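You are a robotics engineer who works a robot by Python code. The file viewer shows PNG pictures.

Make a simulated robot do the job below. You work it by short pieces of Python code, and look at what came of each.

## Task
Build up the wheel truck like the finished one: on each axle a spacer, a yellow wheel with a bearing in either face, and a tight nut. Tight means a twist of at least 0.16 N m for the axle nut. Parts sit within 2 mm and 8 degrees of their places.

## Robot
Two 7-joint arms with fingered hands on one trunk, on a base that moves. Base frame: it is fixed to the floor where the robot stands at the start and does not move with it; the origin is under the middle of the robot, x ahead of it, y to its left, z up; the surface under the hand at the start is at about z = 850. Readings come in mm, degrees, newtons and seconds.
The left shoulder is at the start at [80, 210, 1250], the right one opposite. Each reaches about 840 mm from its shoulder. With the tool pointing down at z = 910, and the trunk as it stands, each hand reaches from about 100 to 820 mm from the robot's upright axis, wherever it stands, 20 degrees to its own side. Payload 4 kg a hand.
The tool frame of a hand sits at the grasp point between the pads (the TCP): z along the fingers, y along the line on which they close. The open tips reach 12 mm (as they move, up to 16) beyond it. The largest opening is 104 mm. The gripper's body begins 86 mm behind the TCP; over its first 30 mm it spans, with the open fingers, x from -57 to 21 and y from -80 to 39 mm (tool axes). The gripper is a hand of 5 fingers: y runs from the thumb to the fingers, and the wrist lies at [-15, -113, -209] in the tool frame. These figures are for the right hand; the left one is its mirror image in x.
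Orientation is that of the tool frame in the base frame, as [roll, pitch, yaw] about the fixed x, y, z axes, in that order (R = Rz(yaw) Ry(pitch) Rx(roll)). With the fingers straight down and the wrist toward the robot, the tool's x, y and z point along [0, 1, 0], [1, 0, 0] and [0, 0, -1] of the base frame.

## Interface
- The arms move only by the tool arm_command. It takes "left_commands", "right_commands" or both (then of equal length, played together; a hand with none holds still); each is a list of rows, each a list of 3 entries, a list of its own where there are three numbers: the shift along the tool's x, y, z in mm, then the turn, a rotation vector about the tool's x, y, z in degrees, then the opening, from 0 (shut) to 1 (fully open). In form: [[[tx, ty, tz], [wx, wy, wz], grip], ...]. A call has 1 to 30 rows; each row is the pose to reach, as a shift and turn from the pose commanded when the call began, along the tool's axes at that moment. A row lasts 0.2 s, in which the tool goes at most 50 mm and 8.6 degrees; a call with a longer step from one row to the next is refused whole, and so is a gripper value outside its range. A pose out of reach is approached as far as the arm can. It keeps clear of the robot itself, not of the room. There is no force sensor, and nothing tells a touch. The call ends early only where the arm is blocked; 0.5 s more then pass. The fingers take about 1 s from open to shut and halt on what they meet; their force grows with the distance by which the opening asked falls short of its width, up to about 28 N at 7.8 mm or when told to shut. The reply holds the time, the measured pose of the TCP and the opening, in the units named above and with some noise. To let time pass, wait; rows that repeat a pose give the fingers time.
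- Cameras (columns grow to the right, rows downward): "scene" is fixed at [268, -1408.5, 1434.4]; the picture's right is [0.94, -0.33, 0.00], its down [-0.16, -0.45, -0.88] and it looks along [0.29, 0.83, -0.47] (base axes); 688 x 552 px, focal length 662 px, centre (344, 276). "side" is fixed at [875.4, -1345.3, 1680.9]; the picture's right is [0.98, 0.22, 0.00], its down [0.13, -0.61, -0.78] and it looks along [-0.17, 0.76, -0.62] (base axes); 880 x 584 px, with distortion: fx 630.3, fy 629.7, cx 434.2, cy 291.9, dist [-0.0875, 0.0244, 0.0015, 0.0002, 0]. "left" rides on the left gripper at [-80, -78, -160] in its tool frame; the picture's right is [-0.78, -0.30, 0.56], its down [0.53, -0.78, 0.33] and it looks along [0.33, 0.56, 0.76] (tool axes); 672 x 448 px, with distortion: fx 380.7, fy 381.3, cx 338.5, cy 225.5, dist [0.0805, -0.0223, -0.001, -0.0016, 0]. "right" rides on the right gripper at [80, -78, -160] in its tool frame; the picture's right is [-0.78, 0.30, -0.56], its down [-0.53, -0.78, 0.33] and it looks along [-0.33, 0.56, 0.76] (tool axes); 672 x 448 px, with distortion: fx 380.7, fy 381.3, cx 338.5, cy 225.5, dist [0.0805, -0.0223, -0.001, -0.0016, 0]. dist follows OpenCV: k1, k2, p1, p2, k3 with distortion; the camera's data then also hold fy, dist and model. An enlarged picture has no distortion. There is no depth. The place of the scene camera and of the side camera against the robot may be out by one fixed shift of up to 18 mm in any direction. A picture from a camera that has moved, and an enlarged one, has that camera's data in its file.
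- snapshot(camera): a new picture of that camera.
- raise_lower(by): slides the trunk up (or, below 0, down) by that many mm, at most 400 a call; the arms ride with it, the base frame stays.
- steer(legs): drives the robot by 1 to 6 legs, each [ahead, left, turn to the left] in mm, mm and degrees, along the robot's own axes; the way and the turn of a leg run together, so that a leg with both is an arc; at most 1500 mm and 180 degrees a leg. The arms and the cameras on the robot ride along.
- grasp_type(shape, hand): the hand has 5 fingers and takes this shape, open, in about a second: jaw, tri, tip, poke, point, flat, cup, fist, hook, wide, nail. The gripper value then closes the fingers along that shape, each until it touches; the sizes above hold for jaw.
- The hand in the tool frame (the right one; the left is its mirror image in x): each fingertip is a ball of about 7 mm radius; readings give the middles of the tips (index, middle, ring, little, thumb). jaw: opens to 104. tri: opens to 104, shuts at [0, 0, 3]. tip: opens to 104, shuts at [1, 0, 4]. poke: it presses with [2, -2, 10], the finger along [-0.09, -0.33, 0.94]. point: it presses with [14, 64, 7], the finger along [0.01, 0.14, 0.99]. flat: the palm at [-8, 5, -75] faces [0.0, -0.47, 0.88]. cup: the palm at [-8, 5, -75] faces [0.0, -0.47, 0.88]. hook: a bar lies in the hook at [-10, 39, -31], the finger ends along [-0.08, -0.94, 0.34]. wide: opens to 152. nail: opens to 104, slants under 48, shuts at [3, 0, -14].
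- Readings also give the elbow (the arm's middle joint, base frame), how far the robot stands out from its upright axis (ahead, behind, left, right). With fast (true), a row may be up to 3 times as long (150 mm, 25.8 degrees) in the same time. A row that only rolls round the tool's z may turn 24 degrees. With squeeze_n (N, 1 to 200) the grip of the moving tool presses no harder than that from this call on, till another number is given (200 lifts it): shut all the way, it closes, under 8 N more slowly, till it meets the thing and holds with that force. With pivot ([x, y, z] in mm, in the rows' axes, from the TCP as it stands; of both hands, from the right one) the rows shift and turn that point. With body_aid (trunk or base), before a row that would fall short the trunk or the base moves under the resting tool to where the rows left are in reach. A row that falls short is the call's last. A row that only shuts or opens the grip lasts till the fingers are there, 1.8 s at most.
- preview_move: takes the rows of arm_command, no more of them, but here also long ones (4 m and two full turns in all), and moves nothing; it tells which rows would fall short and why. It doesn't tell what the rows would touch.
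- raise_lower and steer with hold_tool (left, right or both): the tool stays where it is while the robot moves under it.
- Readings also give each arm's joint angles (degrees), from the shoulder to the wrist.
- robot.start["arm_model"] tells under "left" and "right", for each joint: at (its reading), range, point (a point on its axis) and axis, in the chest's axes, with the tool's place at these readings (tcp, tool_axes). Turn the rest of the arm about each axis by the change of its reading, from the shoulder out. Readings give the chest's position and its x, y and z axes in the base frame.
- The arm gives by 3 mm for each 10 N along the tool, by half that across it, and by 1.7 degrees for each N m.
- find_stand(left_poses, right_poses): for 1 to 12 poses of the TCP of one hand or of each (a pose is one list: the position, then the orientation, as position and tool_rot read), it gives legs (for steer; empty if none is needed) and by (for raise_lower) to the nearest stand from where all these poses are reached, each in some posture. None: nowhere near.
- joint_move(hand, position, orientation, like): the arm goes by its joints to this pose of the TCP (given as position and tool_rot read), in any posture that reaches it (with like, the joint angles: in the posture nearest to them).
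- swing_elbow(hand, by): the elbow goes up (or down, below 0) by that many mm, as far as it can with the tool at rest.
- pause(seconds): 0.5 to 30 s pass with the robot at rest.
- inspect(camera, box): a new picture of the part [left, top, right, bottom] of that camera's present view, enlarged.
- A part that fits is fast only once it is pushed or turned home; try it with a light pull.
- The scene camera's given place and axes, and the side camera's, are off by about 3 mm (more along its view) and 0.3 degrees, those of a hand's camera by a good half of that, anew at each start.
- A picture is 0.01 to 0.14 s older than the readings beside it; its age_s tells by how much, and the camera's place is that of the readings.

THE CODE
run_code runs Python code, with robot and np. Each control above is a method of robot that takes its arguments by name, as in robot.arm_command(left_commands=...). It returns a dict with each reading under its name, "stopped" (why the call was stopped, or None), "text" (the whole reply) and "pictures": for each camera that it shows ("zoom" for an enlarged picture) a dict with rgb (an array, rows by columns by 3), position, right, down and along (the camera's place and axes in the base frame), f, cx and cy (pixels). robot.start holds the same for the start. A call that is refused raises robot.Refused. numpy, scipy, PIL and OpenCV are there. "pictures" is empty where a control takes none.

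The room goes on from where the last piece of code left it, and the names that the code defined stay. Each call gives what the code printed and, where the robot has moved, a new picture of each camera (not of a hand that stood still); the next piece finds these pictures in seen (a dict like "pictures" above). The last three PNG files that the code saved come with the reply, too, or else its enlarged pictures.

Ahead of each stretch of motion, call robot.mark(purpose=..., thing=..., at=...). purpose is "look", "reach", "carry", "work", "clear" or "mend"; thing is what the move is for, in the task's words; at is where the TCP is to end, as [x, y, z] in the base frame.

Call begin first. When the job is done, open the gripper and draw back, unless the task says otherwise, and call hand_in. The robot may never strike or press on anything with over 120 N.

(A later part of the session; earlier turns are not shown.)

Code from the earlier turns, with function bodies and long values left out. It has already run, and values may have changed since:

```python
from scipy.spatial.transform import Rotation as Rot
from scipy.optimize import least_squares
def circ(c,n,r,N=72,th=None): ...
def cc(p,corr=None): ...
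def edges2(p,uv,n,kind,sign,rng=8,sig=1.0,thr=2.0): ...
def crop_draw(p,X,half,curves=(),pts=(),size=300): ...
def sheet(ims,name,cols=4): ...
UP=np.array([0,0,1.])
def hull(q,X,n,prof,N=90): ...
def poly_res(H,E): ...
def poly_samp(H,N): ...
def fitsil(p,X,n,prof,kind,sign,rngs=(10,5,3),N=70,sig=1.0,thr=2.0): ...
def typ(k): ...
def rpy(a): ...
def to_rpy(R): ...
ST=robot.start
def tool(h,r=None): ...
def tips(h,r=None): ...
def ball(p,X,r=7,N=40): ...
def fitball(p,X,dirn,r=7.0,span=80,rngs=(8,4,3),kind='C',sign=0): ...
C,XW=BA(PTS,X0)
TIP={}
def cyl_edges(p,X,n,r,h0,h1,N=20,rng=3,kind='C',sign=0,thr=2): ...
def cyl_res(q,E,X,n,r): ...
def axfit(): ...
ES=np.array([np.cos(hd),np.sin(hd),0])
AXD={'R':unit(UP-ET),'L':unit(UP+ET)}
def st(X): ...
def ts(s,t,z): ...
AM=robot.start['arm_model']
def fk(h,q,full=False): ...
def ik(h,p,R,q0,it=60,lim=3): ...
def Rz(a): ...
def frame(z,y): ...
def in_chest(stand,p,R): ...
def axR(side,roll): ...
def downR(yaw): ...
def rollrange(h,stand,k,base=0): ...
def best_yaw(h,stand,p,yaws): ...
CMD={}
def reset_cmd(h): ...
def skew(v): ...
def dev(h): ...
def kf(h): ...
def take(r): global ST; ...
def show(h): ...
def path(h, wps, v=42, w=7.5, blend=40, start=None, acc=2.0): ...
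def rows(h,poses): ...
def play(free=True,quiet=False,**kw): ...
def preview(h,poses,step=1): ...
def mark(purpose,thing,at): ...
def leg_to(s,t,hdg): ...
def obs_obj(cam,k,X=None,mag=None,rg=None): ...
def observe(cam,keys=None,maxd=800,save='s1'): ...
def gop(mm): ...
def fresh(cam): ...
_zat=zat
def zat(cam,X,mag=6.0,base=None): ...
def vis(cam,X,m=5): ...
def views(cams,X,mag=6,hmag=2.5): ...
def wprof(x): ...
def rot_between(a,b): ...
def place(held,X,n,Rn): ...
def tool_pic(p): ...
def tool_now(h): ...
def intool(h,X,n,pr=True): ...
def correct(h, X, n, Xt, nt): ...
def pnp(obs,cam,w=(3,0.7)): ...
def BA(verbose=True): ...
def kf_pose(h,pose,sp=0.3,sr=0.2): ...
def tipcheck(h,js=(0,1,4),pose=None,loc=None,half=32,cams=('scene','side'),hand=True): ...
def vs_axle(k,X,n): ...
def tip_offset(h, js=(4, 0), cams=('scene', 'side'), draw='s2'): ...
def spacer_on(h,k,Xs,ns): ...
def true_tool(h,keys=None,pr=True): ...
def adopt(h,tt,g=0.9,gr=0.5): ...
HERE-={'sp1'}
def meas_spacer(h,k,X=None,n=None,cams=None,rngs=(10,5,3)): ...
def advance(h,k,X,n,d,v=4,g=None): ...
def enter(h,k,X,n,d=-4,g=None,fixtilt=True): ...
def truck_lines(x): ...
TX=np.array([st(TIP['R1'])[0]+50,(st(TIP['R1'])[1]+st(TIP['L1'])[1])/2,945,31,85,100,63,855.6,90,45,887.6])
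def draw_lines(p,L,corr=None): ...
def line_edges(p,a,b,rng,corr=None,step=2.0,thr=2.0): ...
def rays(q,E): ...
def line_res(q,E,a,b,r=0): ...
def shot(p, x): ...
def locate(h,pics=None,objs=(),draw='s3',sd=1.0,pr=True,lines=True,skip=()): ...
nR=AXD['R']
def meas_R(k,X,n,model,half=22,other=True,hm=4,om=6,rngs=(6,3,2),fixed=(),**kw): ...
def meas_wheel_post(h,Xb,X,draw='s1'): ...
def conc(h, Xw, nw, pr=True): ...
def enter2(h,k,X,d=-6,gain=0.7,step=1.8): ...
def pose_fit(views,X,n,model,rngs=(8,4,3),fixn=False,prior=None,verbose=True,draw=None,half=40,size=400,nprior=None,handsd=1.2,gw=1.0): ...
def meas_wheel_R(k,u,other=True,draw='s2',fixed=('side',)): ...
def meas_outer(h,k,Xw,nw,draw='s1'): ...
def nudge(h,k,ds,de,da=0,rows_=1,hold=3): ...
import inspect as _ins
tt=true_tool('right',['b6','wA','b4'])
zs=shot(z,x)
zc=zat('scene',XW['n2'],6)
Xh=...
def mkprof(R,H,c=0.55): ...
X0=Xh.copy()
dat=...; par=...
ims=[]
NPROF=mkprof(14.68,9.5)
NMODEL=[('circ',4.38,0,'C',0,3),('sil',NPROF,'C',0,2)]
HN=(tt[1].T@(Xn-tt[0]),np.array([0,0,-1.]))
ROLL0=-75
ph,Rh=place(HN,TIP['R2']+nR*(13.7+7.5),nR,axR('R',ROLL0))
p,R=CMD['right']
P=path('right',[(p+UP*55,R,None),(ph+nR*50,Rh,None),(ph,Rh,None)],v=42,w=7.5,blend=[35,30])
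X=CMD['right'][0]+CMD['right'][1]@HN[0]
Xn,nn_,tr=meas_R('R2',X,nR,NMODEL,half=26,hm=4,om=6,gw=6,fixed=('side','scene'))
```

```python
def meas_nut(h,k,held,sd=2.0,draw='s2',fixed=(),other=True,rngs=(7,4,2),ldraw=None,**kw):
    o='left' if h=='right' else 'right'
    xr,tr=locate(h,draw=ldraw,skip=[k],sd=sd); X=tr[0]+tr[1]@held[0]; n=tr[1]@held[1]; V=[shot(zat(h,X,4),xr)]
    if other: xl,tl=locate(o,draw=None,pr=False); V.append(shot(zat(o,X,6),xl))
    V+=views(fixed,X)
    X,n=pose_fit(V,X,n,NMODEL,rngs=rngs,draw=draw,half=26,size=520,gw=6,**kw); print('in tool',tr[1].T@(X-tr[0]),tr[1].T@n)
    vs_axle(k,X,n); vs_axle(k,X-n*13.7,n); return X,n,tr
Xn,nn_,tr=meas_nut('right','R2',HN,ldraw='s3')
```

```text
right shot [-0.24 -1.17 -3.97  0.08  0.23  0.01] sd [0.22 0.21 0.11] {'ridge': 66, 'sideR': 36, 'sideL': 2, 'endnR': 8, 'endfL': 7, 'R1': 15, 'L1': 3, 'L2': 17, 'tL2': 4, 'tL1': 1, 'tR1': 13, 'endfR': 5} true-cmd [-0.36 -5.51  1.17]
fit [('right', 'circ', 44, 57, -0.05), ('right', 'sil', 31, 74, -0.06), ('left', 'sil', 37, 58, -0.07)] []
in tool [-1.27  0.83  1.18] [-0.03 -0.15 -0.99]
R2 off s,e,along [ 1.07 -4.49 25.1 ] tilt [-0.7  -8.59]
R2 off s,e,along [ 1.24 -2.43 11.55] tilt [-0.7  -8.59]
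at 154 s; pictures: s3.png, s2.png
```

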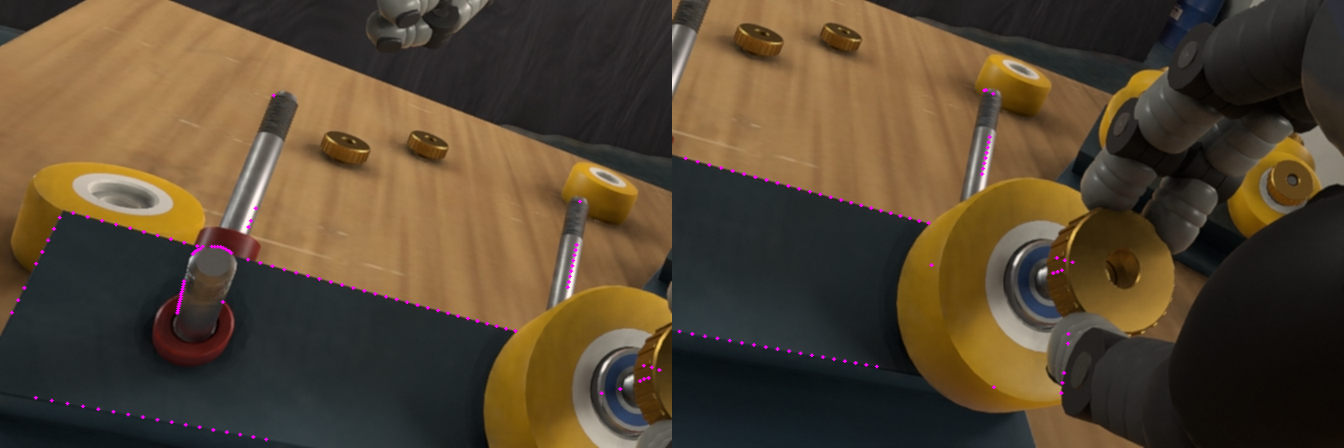

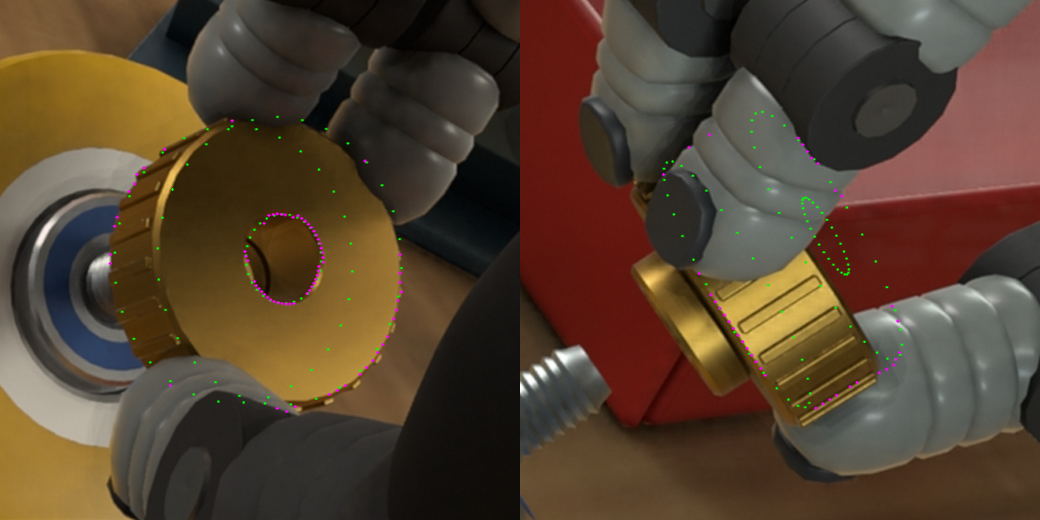

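```python
src=_ins.getsource(locate)
src=src.replace("lines=True,skip=()):","lines=True,skip=(),x0=None,rgs=(3.0,1.2,0.7,0.5),full=False):").replace("fresh(h); x=np.zeros(6); ob=[]","fresh(h); x=np.zeros(6) if x0 is None else np.array(x0,float); ob=[]").replace("for rg in(3.0,1.2,0.7,0.5):","for rg in rgs:").replace("    return x,tt","    return (x,tt,sum(cnt.values())) if full else (x,tt)")
LOCSRC=src; exec(src,globals())
pics=[zat('right',X,2.2) for X in(ts(712,TX[1],950),ts(822,TX[1],950))]
import time; t0=time.time()
for x0 in ([0,0,0],[0,0,2],[1.5,0,0],[-1.5,0,0],[0,1.5,0],[0,-1.5,0]):
    x,tt,c=locate('right',pics=pics,x0=list(x0)+[0,0,0],skip=['R2'],sd=2,draw=None,full=True,rgs=(2.1,1.2,0.7,0.5)); print(c)
print(time.time()-t0)
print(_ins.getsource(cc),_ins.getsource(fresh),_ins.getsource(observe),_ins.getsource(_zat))
```

```text
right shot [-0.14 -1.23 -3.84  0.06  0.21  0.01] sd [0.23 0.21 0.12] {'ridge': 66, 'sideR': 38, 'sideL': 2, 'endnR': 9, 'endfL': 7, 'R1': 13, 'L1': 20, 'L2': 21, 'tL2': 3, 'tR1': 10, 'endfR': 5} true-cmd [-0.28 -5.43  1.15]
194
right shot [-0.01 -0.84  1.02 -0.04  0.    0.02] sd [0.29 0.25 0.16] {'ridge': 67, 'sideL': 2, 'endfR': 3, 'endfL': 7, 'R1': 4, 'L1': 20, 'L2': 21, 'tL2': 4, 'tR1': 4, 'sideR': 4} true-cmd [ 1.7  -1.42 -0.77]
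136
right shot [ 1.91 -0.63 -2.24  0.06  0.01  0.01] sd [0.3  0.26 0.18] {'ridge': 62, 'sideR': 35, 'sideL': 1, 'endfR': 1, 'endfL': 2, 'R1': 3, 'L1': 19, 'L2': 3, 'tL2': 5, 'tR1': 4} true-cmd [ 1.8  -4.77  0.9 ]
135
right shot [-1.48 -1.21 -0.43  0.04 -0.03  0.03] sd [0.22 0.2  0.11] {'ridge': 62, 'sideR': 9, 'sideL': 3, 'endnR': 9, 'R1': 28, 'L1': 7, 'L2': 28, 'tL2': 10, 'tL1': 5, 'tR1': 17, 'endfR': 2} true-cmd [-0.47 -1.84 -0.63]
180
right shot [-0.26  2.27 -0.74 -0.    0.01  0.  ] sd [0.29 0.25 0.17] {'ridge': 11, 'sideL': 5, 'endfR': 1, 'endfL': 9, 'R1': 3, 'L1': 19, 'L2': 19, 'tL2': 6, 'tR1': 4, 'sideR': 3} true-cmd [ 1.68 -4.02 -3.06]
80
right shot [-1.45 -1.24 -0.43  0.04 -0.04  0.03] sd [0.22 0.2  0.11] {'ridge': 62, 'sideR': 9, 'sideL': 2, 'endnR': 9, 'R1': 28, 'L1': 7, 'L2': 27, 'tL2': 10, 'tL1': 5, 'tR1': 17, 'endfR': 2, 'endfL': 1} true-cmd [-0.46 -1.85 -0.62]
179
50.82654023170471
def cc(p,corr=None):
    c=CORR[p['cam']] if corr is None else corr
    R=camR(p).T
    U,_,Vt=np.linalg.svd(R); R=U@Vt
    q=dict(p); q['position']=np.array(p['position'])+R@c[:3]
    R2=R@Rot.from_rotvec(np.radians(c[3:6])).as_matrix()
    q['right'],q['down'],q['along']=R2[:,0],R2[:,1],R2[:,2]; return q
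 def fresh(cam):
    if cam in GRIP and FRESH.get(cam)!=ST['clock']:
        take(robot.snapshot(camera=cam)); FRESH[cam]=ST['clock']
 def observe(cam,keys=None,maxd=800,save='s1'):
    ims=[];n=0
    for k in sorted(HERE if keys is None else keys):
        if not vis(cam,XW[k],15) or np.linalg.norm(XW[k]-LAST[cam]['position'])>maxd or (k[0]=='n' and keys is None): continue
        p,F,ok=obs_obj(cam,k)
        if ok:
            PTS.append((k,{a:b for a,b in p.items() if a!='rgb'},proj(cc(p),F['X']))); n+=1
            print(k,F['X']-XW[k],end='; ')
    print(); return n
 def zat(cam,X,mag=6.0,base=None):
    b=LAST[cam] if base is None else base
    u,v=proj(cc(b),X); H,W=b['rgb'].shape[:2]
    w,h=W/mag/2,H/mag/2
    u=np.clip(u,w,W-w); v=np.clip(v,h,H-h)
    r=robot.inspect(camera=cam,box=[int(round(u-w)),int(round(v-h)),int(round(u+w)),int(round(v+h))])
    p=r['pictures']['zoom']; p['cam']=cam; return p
at 154 s; pictures: 755_zoom.png, 756_zoom.png
```

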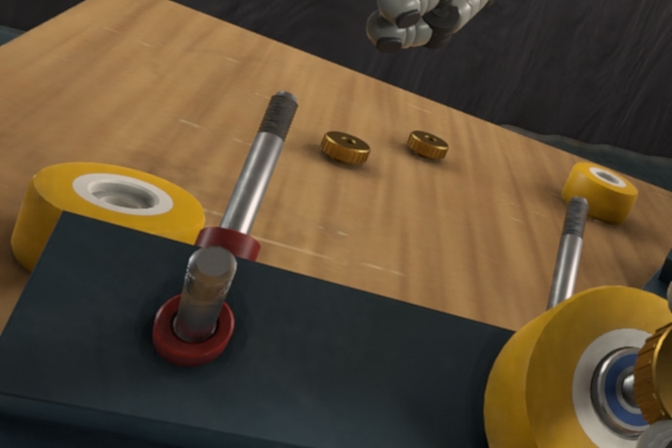

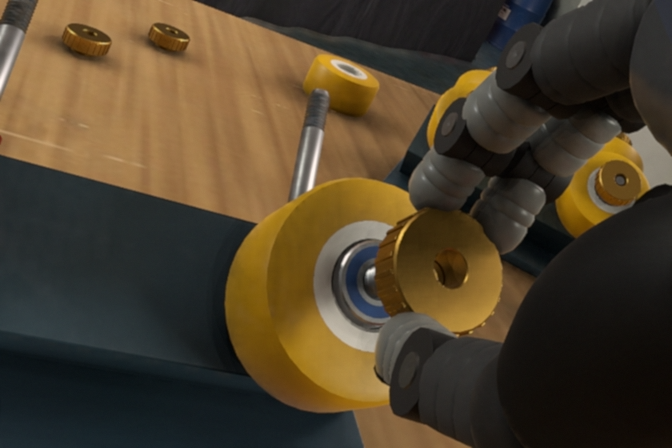

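```python
src=LOCSRC.replace("full=False):","full=False,nol=()):").replace("for nm,(a,b) in TL.items():\n","for nm,(a,b) in TL.items():\n                    if nm in nol: continue\n")
LOCSRC2=src; exec(src,globals())
def meas_nut(h,k,held,sd=1.5,draw='s2',fixed=(),other=True,rngs=(7,4,2),ldraw=None,x0=None,nol=('sideR','sideL'),X0=None,objs=(),**kw):
    global XR
    o='left' if h=='right' else 'right'
    xr,tr=locate(h,draw=ldraw,skip=[k],sd=sd,x0=x0,nol=nol,objs=objs); XR=xr; X=tr[0]+tr[1]@held[0] if X0 is None else X0; n=tr[1]@held[1]; V=[shot(zat(h,X,4),xr)]
    if other: xl,tl=locate(o,draw=None,pr=False); V.append(shot(zat(o,X,6),xl))
    V+=views(fixed,X)
    X,n=pose_fit(V,X,n,NMODEL,rngs=rngs,draw=draw,half=26,size=520,gw=6,**kw); print('in tool',tr[1].T@(X-tr[0]),tr[1].T@n)
    vs_axle(k,X,n); vs_axle(k,X-n*13.7,n); return X,n,tr
Xn,nn_,tr=meas_nut('right','R2',HN,ldraw='s3',x0=[-1.48,-1.21,-0.43,0,0,0])
```

```text
right shot [-1.53 -1.25 -0.4   0.04 -0.02  0.01] sd [0.23 0.21 0.12] {'ridge': 63, 'endnR': 9, 'R1': 28, 'L1': 7, 'L2': 24, 'tL2': 11, 'tL1': 5, 'tR1': 17, 'endfR': 2, 'endfL': 1} true-cmd [-0.48 -1.79 -0.61]
fit [('right', 'circ', 33, 57, -0.04), ('right', 'sil', 62, 81, -0.09), ('left', 'sil', 51, 81, -0.05)] []
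in tool [-0.65  0.41  0.31] [ 0.01 -0.01 -1.  ]
R2 off s,e,along [ 0.25 -3.36 22.07] tilt [-0.65 -0.62]
R2 off s,e,along [ 0.4  -3.22  8.37] tilt [-0.65 -0.62]
at 154 s; pictures: s3.png, s2.png
```

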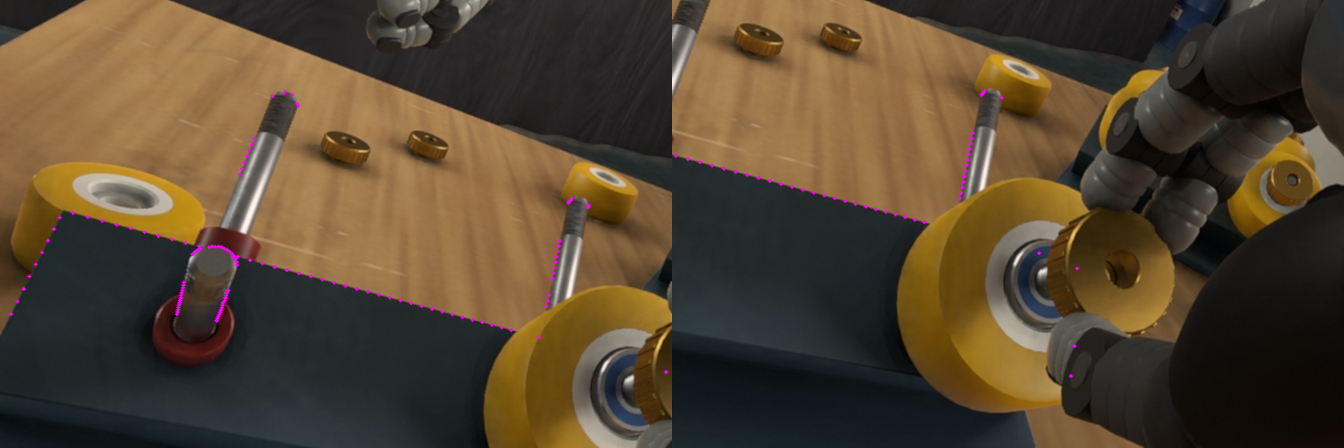

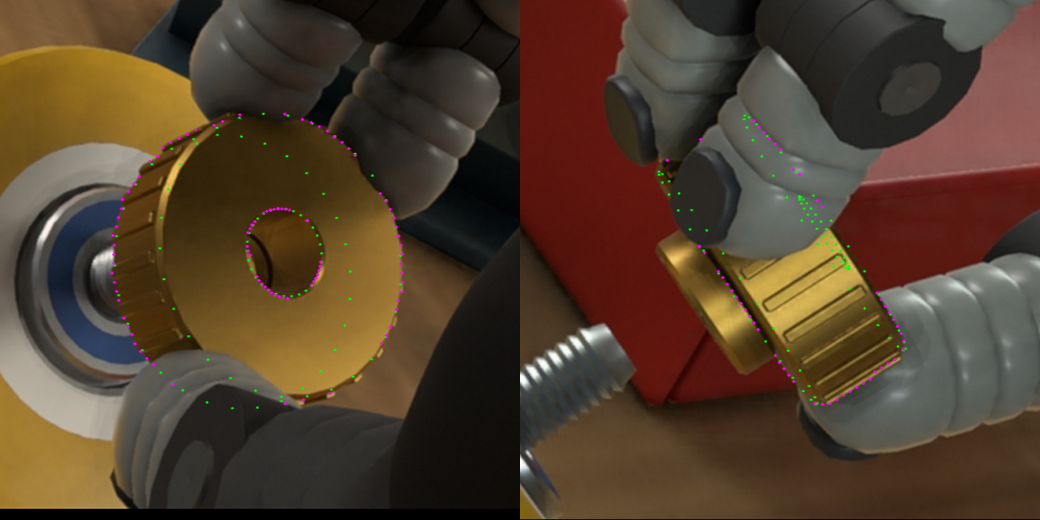

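```python
adopt_d=tr[0]-CMD['right'][0]
Xb=Xn-nn_*13.7
P=advance('right','R2',Xb,nR,1.6)
mark('carry','axle nut',P[-1][0]); r=play(right=P+[P[-1]])
HN=(np.array([-0.75,0.9,0.3]),np.array([0,0,-1.]))
Xn,nn_,tr=meas_nut('right','R2',HN,ldraw='s3')
```

```text
right t=154.9 st=[ 818.43 -126.48  984.1 ] dev_tool=[-0.71  1.11  0.3 ] rot=[-0.1   0.09 -0.12] open=23.0 q=[ 31.  44. -46.  59. 110. -75. -75.] chestz=1250.3
right shot [-1.06 -1.29  0.41 -0.04 -0.07 -0.08] sd [0.23 0.21 0.13] {'ridge': 63, 'endnR': 8, 'endfL': 4, 'R1': 27, 'L1': 8, 'L2': 25, 'tL2': 13, 'tL1': 7, 'tR1': 16} true-cmd [-0.96  0.54 -0.32]
fit [('right', 'circ', 39, 58, -0.04), ('right', 'sil', 54, 80, -0.07), ('left', 'sil', 46, 80, -0.07)] []
in tool [-0.96  0.84  0.66] [ 0.03 -0.   -1.  ]
R2 off s,e,along [ 0.06  2.28 13.45] tilt [-1.46  0.17]
R2 off s,e,along [ 0.41  2.24 -0.25] tilt [-1.46  0.17]
at 155 s; pictures: scene, right, side, s3.png, s2.png
```

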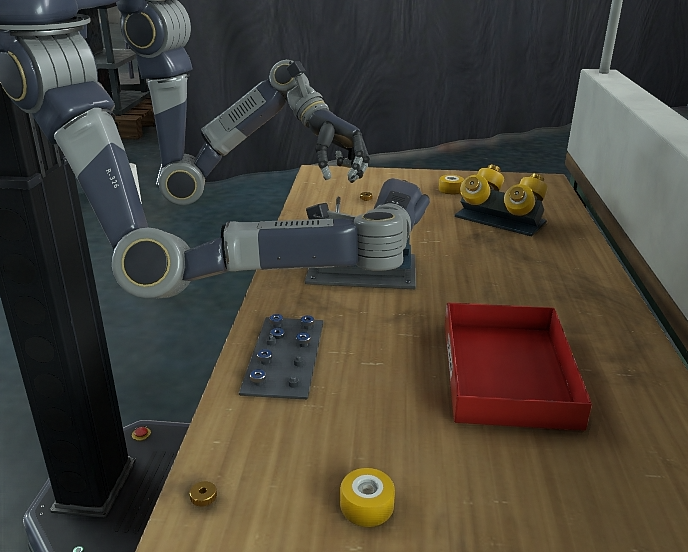

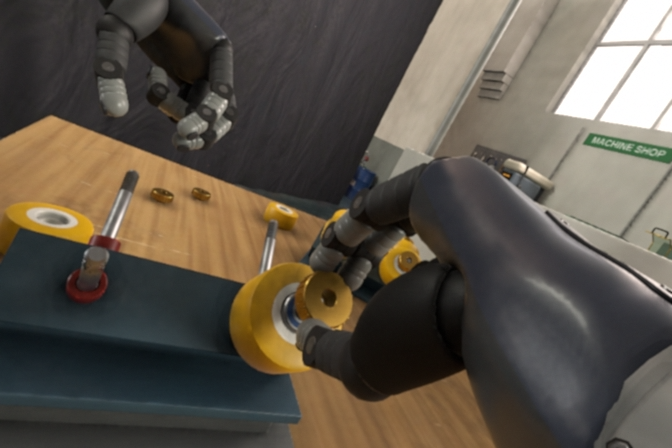

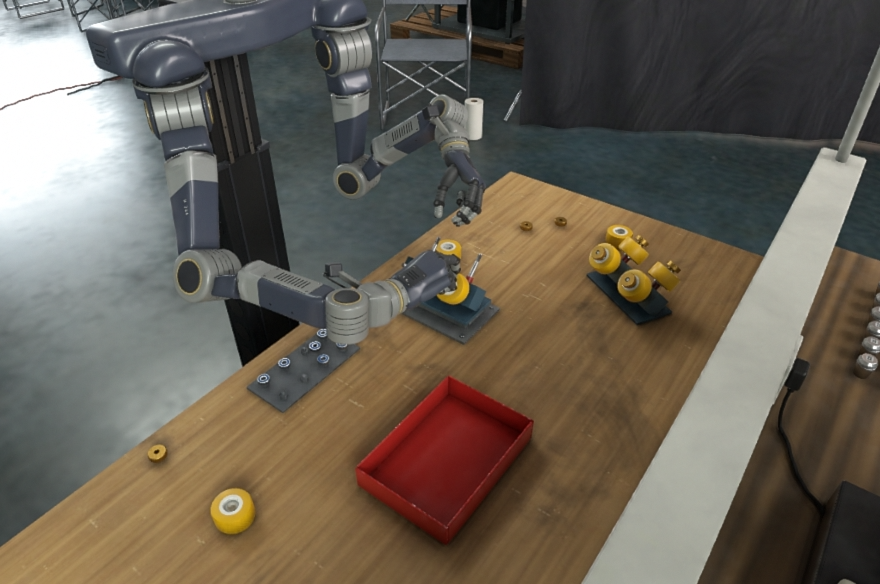

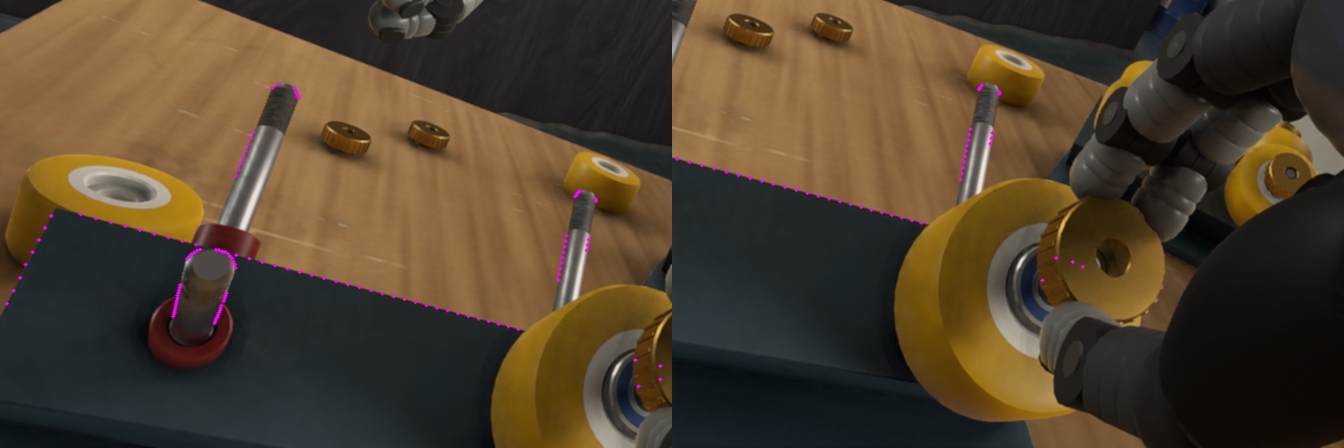

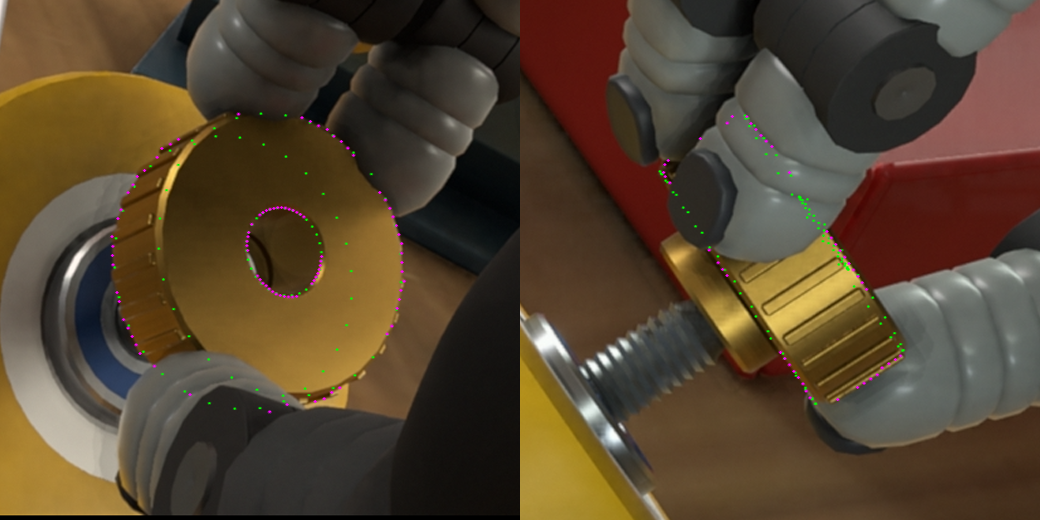

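```python
nudge('right','R2',-0.2,-2.0,0.6,rows_=2,hold=2)
Xn,nn_,tr=meas_nut('right','R2',HN)
```

```text
right t=155.7 st=[ 817.28 -129.3   983.6 ] dev_tool=[ 0.33  0.21 -0.79] rot=[ 0.02  0.09 -0.13] open=23.0 q=[ 32.  44. -46.  59. 110. -76. -75.] chestz=1250.3
right shot [-1.   -0.27  0.41 -0.01 -0.06 -0.03] sd [0.22 0.2  0.13] {'ridge': 65, 'endnR': 9, 'endfL': 2, 'R1': 26, 'L1': 7, 'L2': 25, 'tL2': 12, 'tL1': 10, 'tR1': 17} true-cmd [-1.52 -0.28  1.01]
fit [('right', 'circ', 38, 57, -0.03), ('right', 'sil', 58, 80, -0.07), ('left', 'sil', 45, 73, -0.04)] []
in tool [-0.95  0.83  0.57] [ 0.01 -0.01 -1.  ]
R2 off s,e,along [-0.71  0.63 15.66] tilt [-0.44 -0.11]
R2 off s,e,along [-0.6   0.66  1.96] tilt [-0.44 -0.11]
at 156 s; pictures: scene, side, s2.png
```

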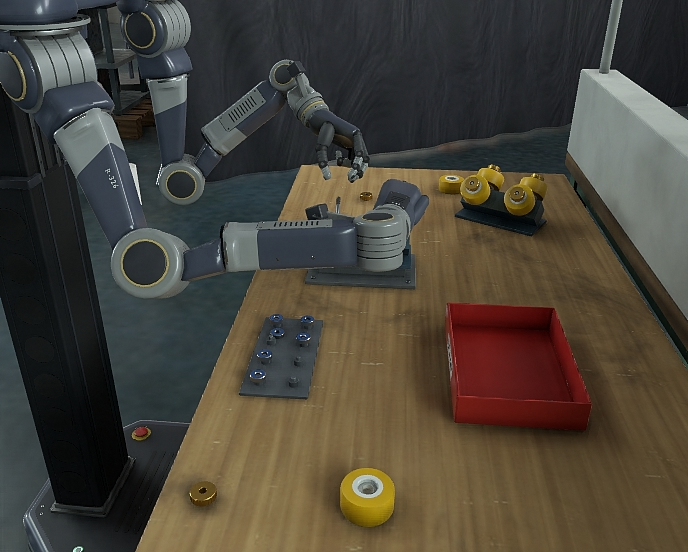

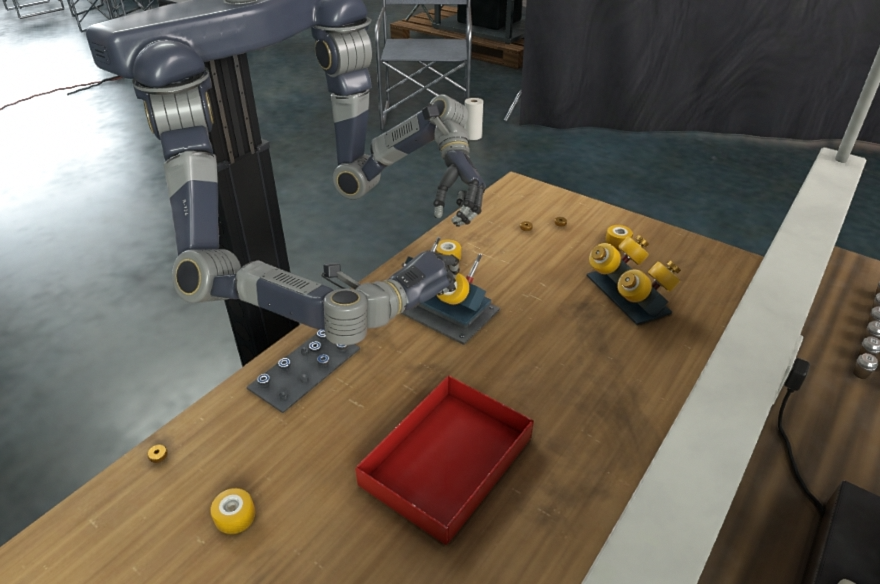

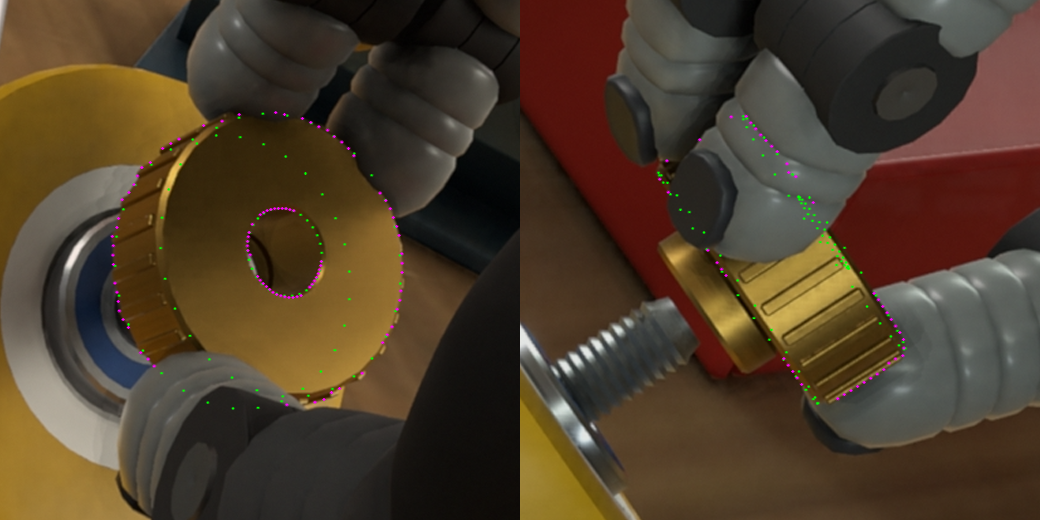

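```python
Xb=Xn-nn_*13.7
P=enter2('right','R2',Xb,d=-3.0,gain=0.7,step=1.5)
mark('carry','axle nut',P[-1][0]); r=play(right=P+[P[-1]]*2,free=False)
Xn,nn_,tr=meas_nut('right','R2',HN)
```

```text
right t=157.2 st=[ 816.54 -125.69  980.4 ] dev_tool=[ 1.66  0.64 -0.94] rot=[-0.1   0.02 -0.05] open=23.0 q=[ 31.  43. -46.  59. 110. -75. -75.] chestz=1250.3
right shot [-1.19 -1.45  0.28 -0.07  0.03  0.01] sd [0.22 0.19 0.12] {'ridge': 61, 'endnR': 9, 'R1': 28, 'L1': 8, 'L2': 32, 'tL2': 11, 'tL1': 10, 'tR1': 13, 'endfR': 1} true-cmd [-2.26  0.25  0.26]
fit [('right', 'circ', 50, 60, -0.04), ('right', 'sil', 57, 81, -0.06), ('left', 'sil', 45, 65, -0.08)] []
in tool [-1.01  0.98  0.57] [ 0.03  0.01 -1.  ]
R2 off s,e,along [-0.94  0.15  9.79] tilt [-1.17  0.99]
R2 off s,e,along [-0.66 -0.09 -3.9 ] tilt [-1.17  0.99]
at 157 s; pictures: scene, right, side, s2.png
```

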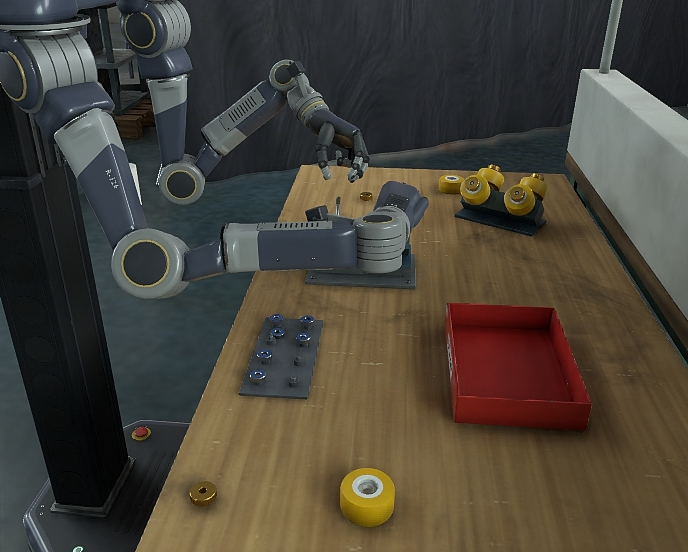

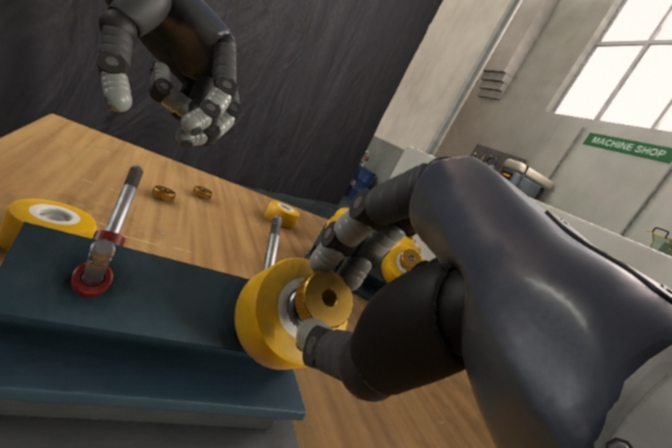

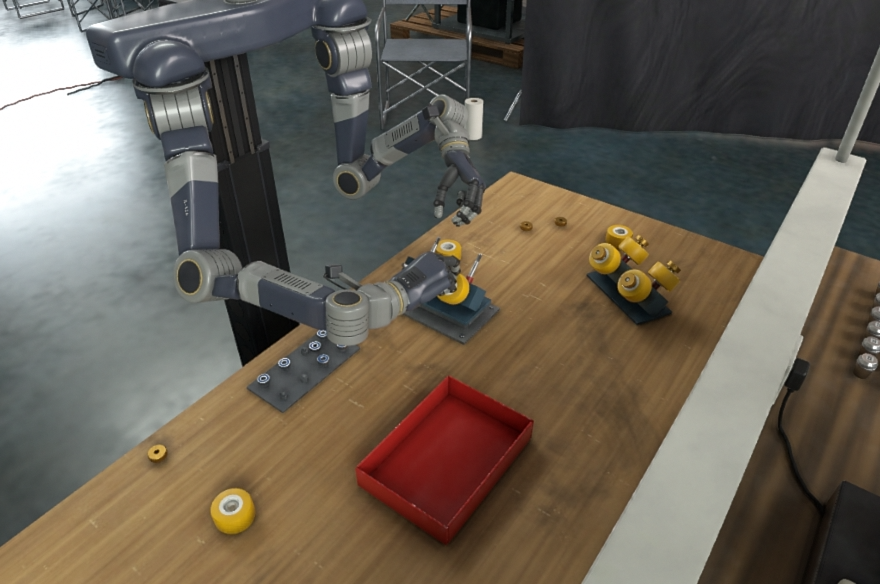

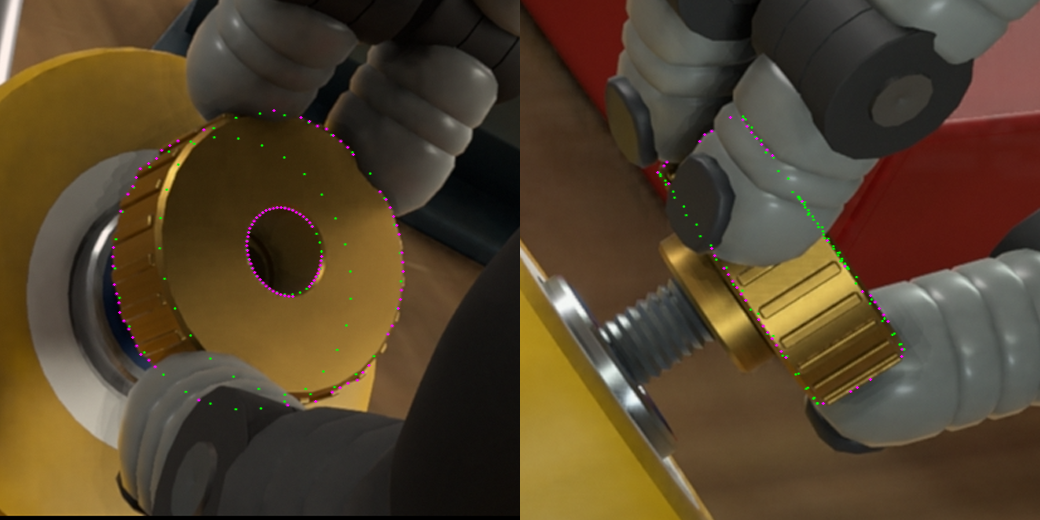

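```python
mark('carry','axle nut',CMD['right'][0]-nR*3.5)
nudge('right','R2',0.7,0,-3.5,rows_=3,hold=2)
Xn,nn_,tr=meas_nut('right','R2',HN)
```

```text
right t=158.7 st=[ 817.55 -123.8   977.6 ] dev_tool=[ 1.18  0.09 -1.12] rot=[ 0.14  0.23 -0.13] open=22.5 q=[ 30.  43. -46.  58. 110. -75. -76.] chestz=1250.8
right shot [-1.19 -1.73  0.13  0.01 -0.04 -0.01] sd [0.21 0.18 0.11] {'ridge': 58, 'endnR': 8, 'R1': 26, 'L1': 9, 'L2': 38, 'tL2': 14, 'tL1': 10, 'tR1': 16, 'endfR': 4, 'endfL': 1} true-cmd [-1.94 -0.06  0.37]
fit [('right', 'circ', 46, 58, -0.03), ('right', 'sil', 59, 82, -0.06), ('left', 'sil', 54, 79, -0.1)] []
in tool [-0.74  0.82  0.5 ] [ 0.    0.01 -1.  ]
R2 off s,e,along [-0.21 -0.08  6.66] tilt [0.11 0.6 ]
R2 off s,e,along [-0.23 -0.23 -7.04] tilt [0.11 0.6 ]
at 159 s; pictures: scene, side, s2.png
```

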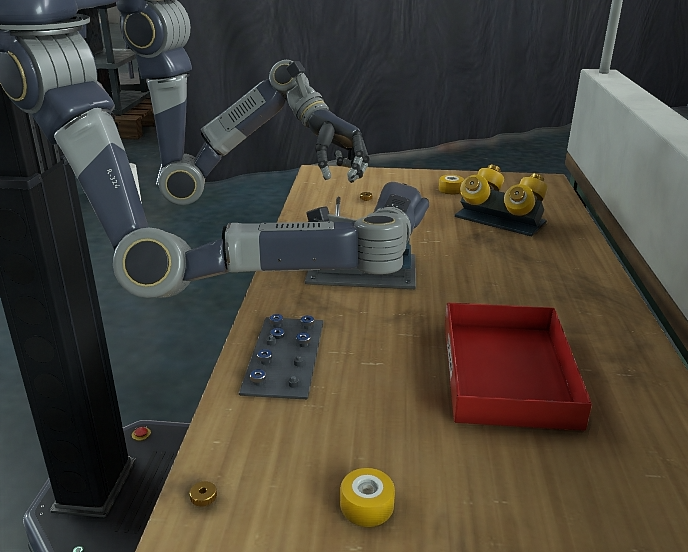

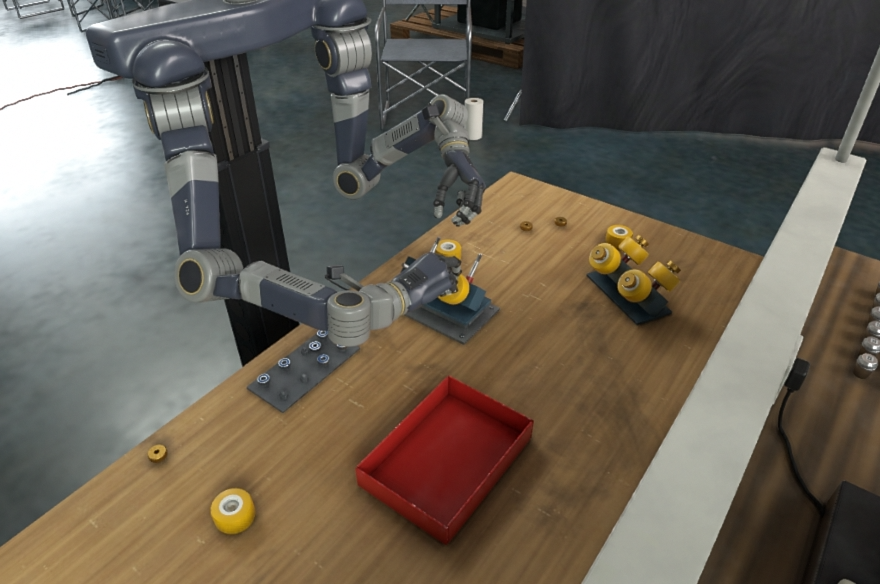

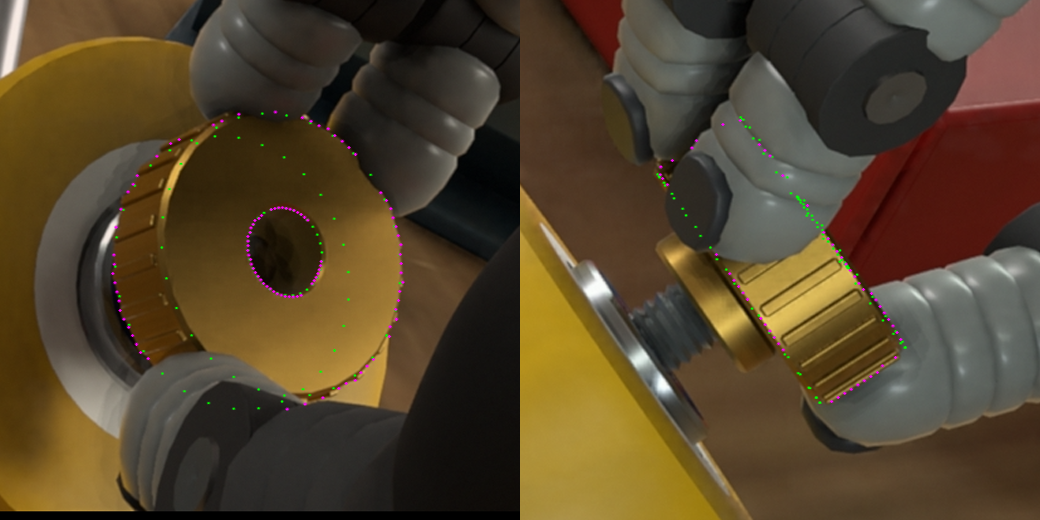

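```python
CMD['right']=(CMD['right'][0]+ES*(-1.5),CMD['right'][1])
def roll_of(h,side):
    M=axR(side,0).T@CMD[h][1]; return np.degrees(np.arctan2(M[1,0],M[0,0]))
def ramp(N,na=2):
    w=np.minimum(np.minimum(np.arange(N)+0.7,N-np.arange(N)-0.3)/na,1); return np.cumsum(w)/w.sum()
def stroke(h,k,r1,da,held,g,step=16,start=None,lat=(0,0),r0=None):
    # roll about the held nut's own axis to roll r1, going da along the axle
    a=AXD[k[0]]; e=np.cross(a,ES); p,R=CMD[h] if start is None else start[:2]
    if r0 is None: M=axR(k[0],0).T@R; r0=np.degrees(np.arctan2(M[1,0],M[0,0]))
    C=p+R@held; N=int(np.ceil(abs(r1-r0)/step))+2; out=[]
    for u in ramp(N):
        Ru=R@Rz((r1-r0)*u); out.append((C+(a*da+ES*lat[0]+e*lat[1])*u-Ru@held,Ru,g))
    return out
print(roll_of('right','R'),CMD['right'][1][:,2]@-nR,np.degrees(np.cross(CMD['right'][1][:,2],-nR)))
HN=(np.array([-0.85,0.85,0.5]),np.array([0,0,-1.]))
C=CMD['right'][0]+CMD['right'][1]@HN[0]; vs_axle('R2',C,nR)
P=stroke('right','R2',125,-2.5,HN[0],0.0); print(len(P)); _=preview('right',P)
print(ST["right joints allow a turn about the tool's z of"])
```

```text
-74.87121008636315 0.9999999687969948 [0.01 0.01 0.01]
R2 off s,e,along [ 0.34 -0.3   6.36] tilt [0. 0.]
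15
right hand would fall short: row 13, 14, 15 (row 13: joint 4, 5, 6 at its end (1 is at the shoulder); short by 1.0 mm and 92.0 degrees; another posture of the arm reaches the last pose; with body_aid the robot looks for a place from which the rows are in reach)
right fingertips at the last pose, as now bent (base frame): [[692.0, -456.0, 959.0], [681.0, -444.0, 967.0], [669.0, -469.0, 1035.0], [661.0, -465.0, 1044.0], [715.0, -440.0, 984.0]]
[240.0, -70.0]
at 159 s; pictures: scene, side
```

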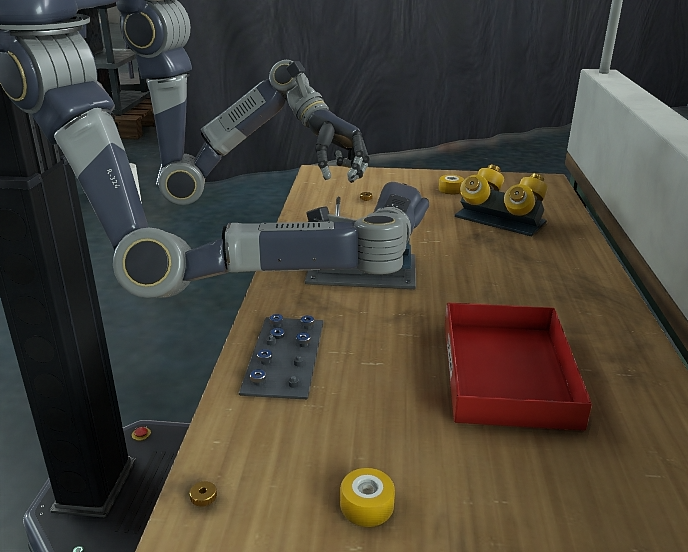

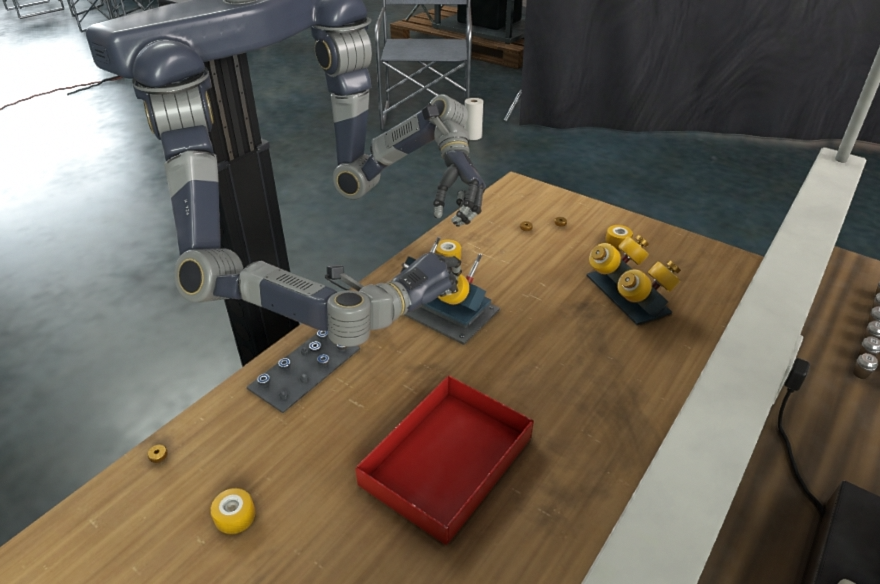

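```python
def rows(h,poses):
    p0,R0=CMD[h]; out=[]; prev=np.zeros(3)
    for p,R,g in poses:
        w=np.degrees(Rot.from_matrix(R0.T@R).as_rotvec()); a=np.linalg.norm(w)
        if a>1e-6:
            w2=w-360*w/a
            if np.linalg.norm(w2-prev)<np.linalg.norm(w-prev): w=w2
        prev=w; out.append([[round(float(x),3) for x in R0.T@(p-p0)],[round(float(x),4) for x in w],round(float(np.clip(g,0,1)),4)])
    return out
print(rows('right',P)[-4:]); _=preview('right',P)
print(np.array(AM['right']['range']))
Rc=np.array(ST['chest axes']).T; pc=np.array(ST['chest position']); q=np.array(ST['right_joint angles'])
for p,R,g in P[::2]:
    q,err,pts=ik('right',Rc.T@(p-pc),Rc.T@R,q); print(np.round(q),round(err,2))
```

```text
[[[-1.487, 1.869, 2.09], [-0.0, 0.0, 167.0565], 0.0], [[-1.728, 1.67, 2.276], [0.0, 0.0, 181.9723], 0.0], [[-1.887, 1.457, 2.435], [0.0, -0.0, 194.6507], 0.0], [[-1.938, 1.36, 2.5], [0.0, -0.0, 199.8712], 0.0]]
every row is in reach
right fingertips at the last pose, as now bent (base frame): [[692.0, -456.0, 959.0], [681.0, -444.0, 967.0], [669.0, -469.0, 1035.0], [661.0, -465.0, 1044.0], [715.0, -440.0, 984.0]]
[[-107.  107.]
 [ -66.  124.]
 [-147.  147.]
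 [   2.  147.]
 [-164.  164.]
 [-115.  115.]
 [-172.  172.]]
[ 28.  39. -38.  61. 103. -75. -69.] 0.0
[ 34.  31. -42.  77.  85. -61. -34.] 0.0
[ 36.  29. -47.  90.  58. -58.  13.] 0.0
[ 32.  34. -50.  94.  38. -70.  58.] 0.0
[ 27.  48. -57.  90.  40. -85.  95.] 0.0
[ 24.  67. -70.  77.  63. -91. 125.] 0.0
[ 18.  80. -83.  58.  91. -93. 142.] 0.0
[ 14.  83. -89.  46. 106. -97. 149.] 0.0
at 159 s; pictures: scene, side
```

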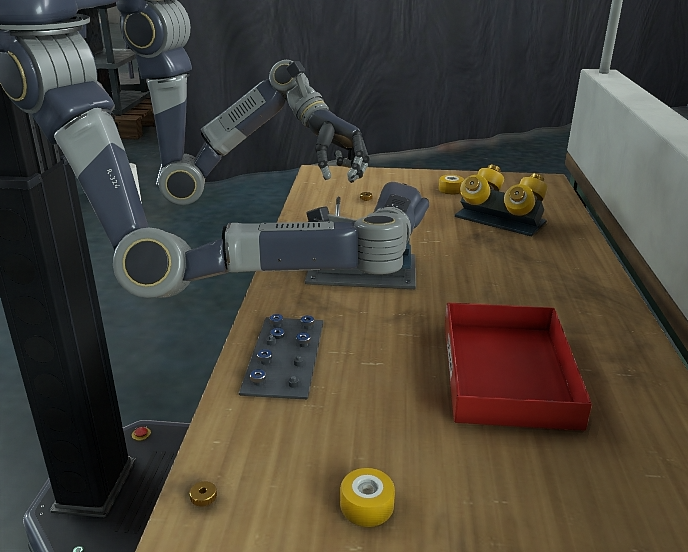

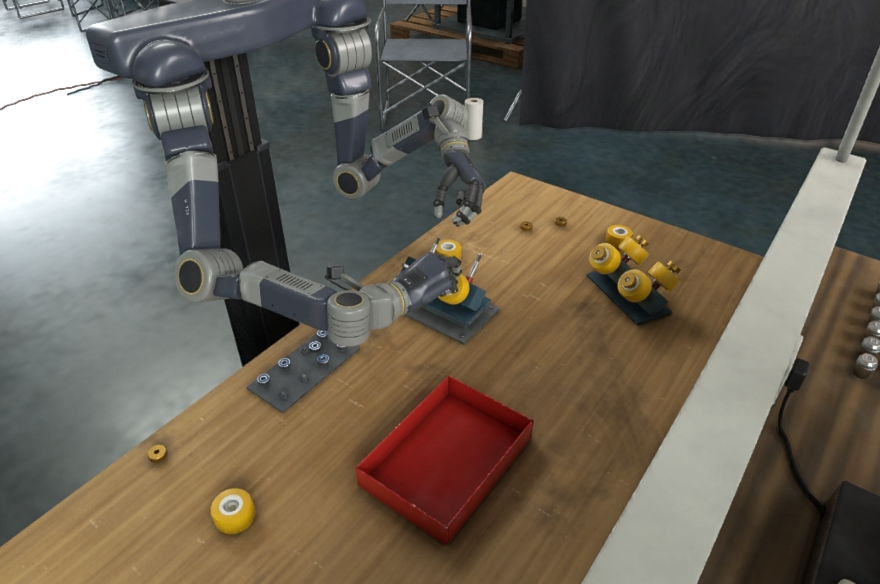

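```python
P=stroke('right','R2',105,-2.5,HN[0],0.0,step=12)
mark('work','axle nut',P[-1][0])
try: r=play(right=P+[P[-1]],free=False)
except robot.Refused as e: print('refused',e)
print(ST['right_fingertips'],ST["right joints allow a turn about the tool's z of"])
```

```text
right t=162.5 st=[ 820.36 -121.99  978.1 ] dev_tool=[ 0.88 -1.07 -2.7 ] rot=[-0.3   0.41 -0.34] open=22.5 q=[   6.   60.  -37.   61.   46. -114.  134.] chestz=1251.3
[[8.1, 17.3, 3.6], [-8.3, 18.4, 3.2], [-25.5, -5.7, -65.4], [-37.1, -5.1, -70.6], [-0.3, -18.6, 2.8]] [70.0, -250.0]
at 162 s; pictures: scene, right, side
```

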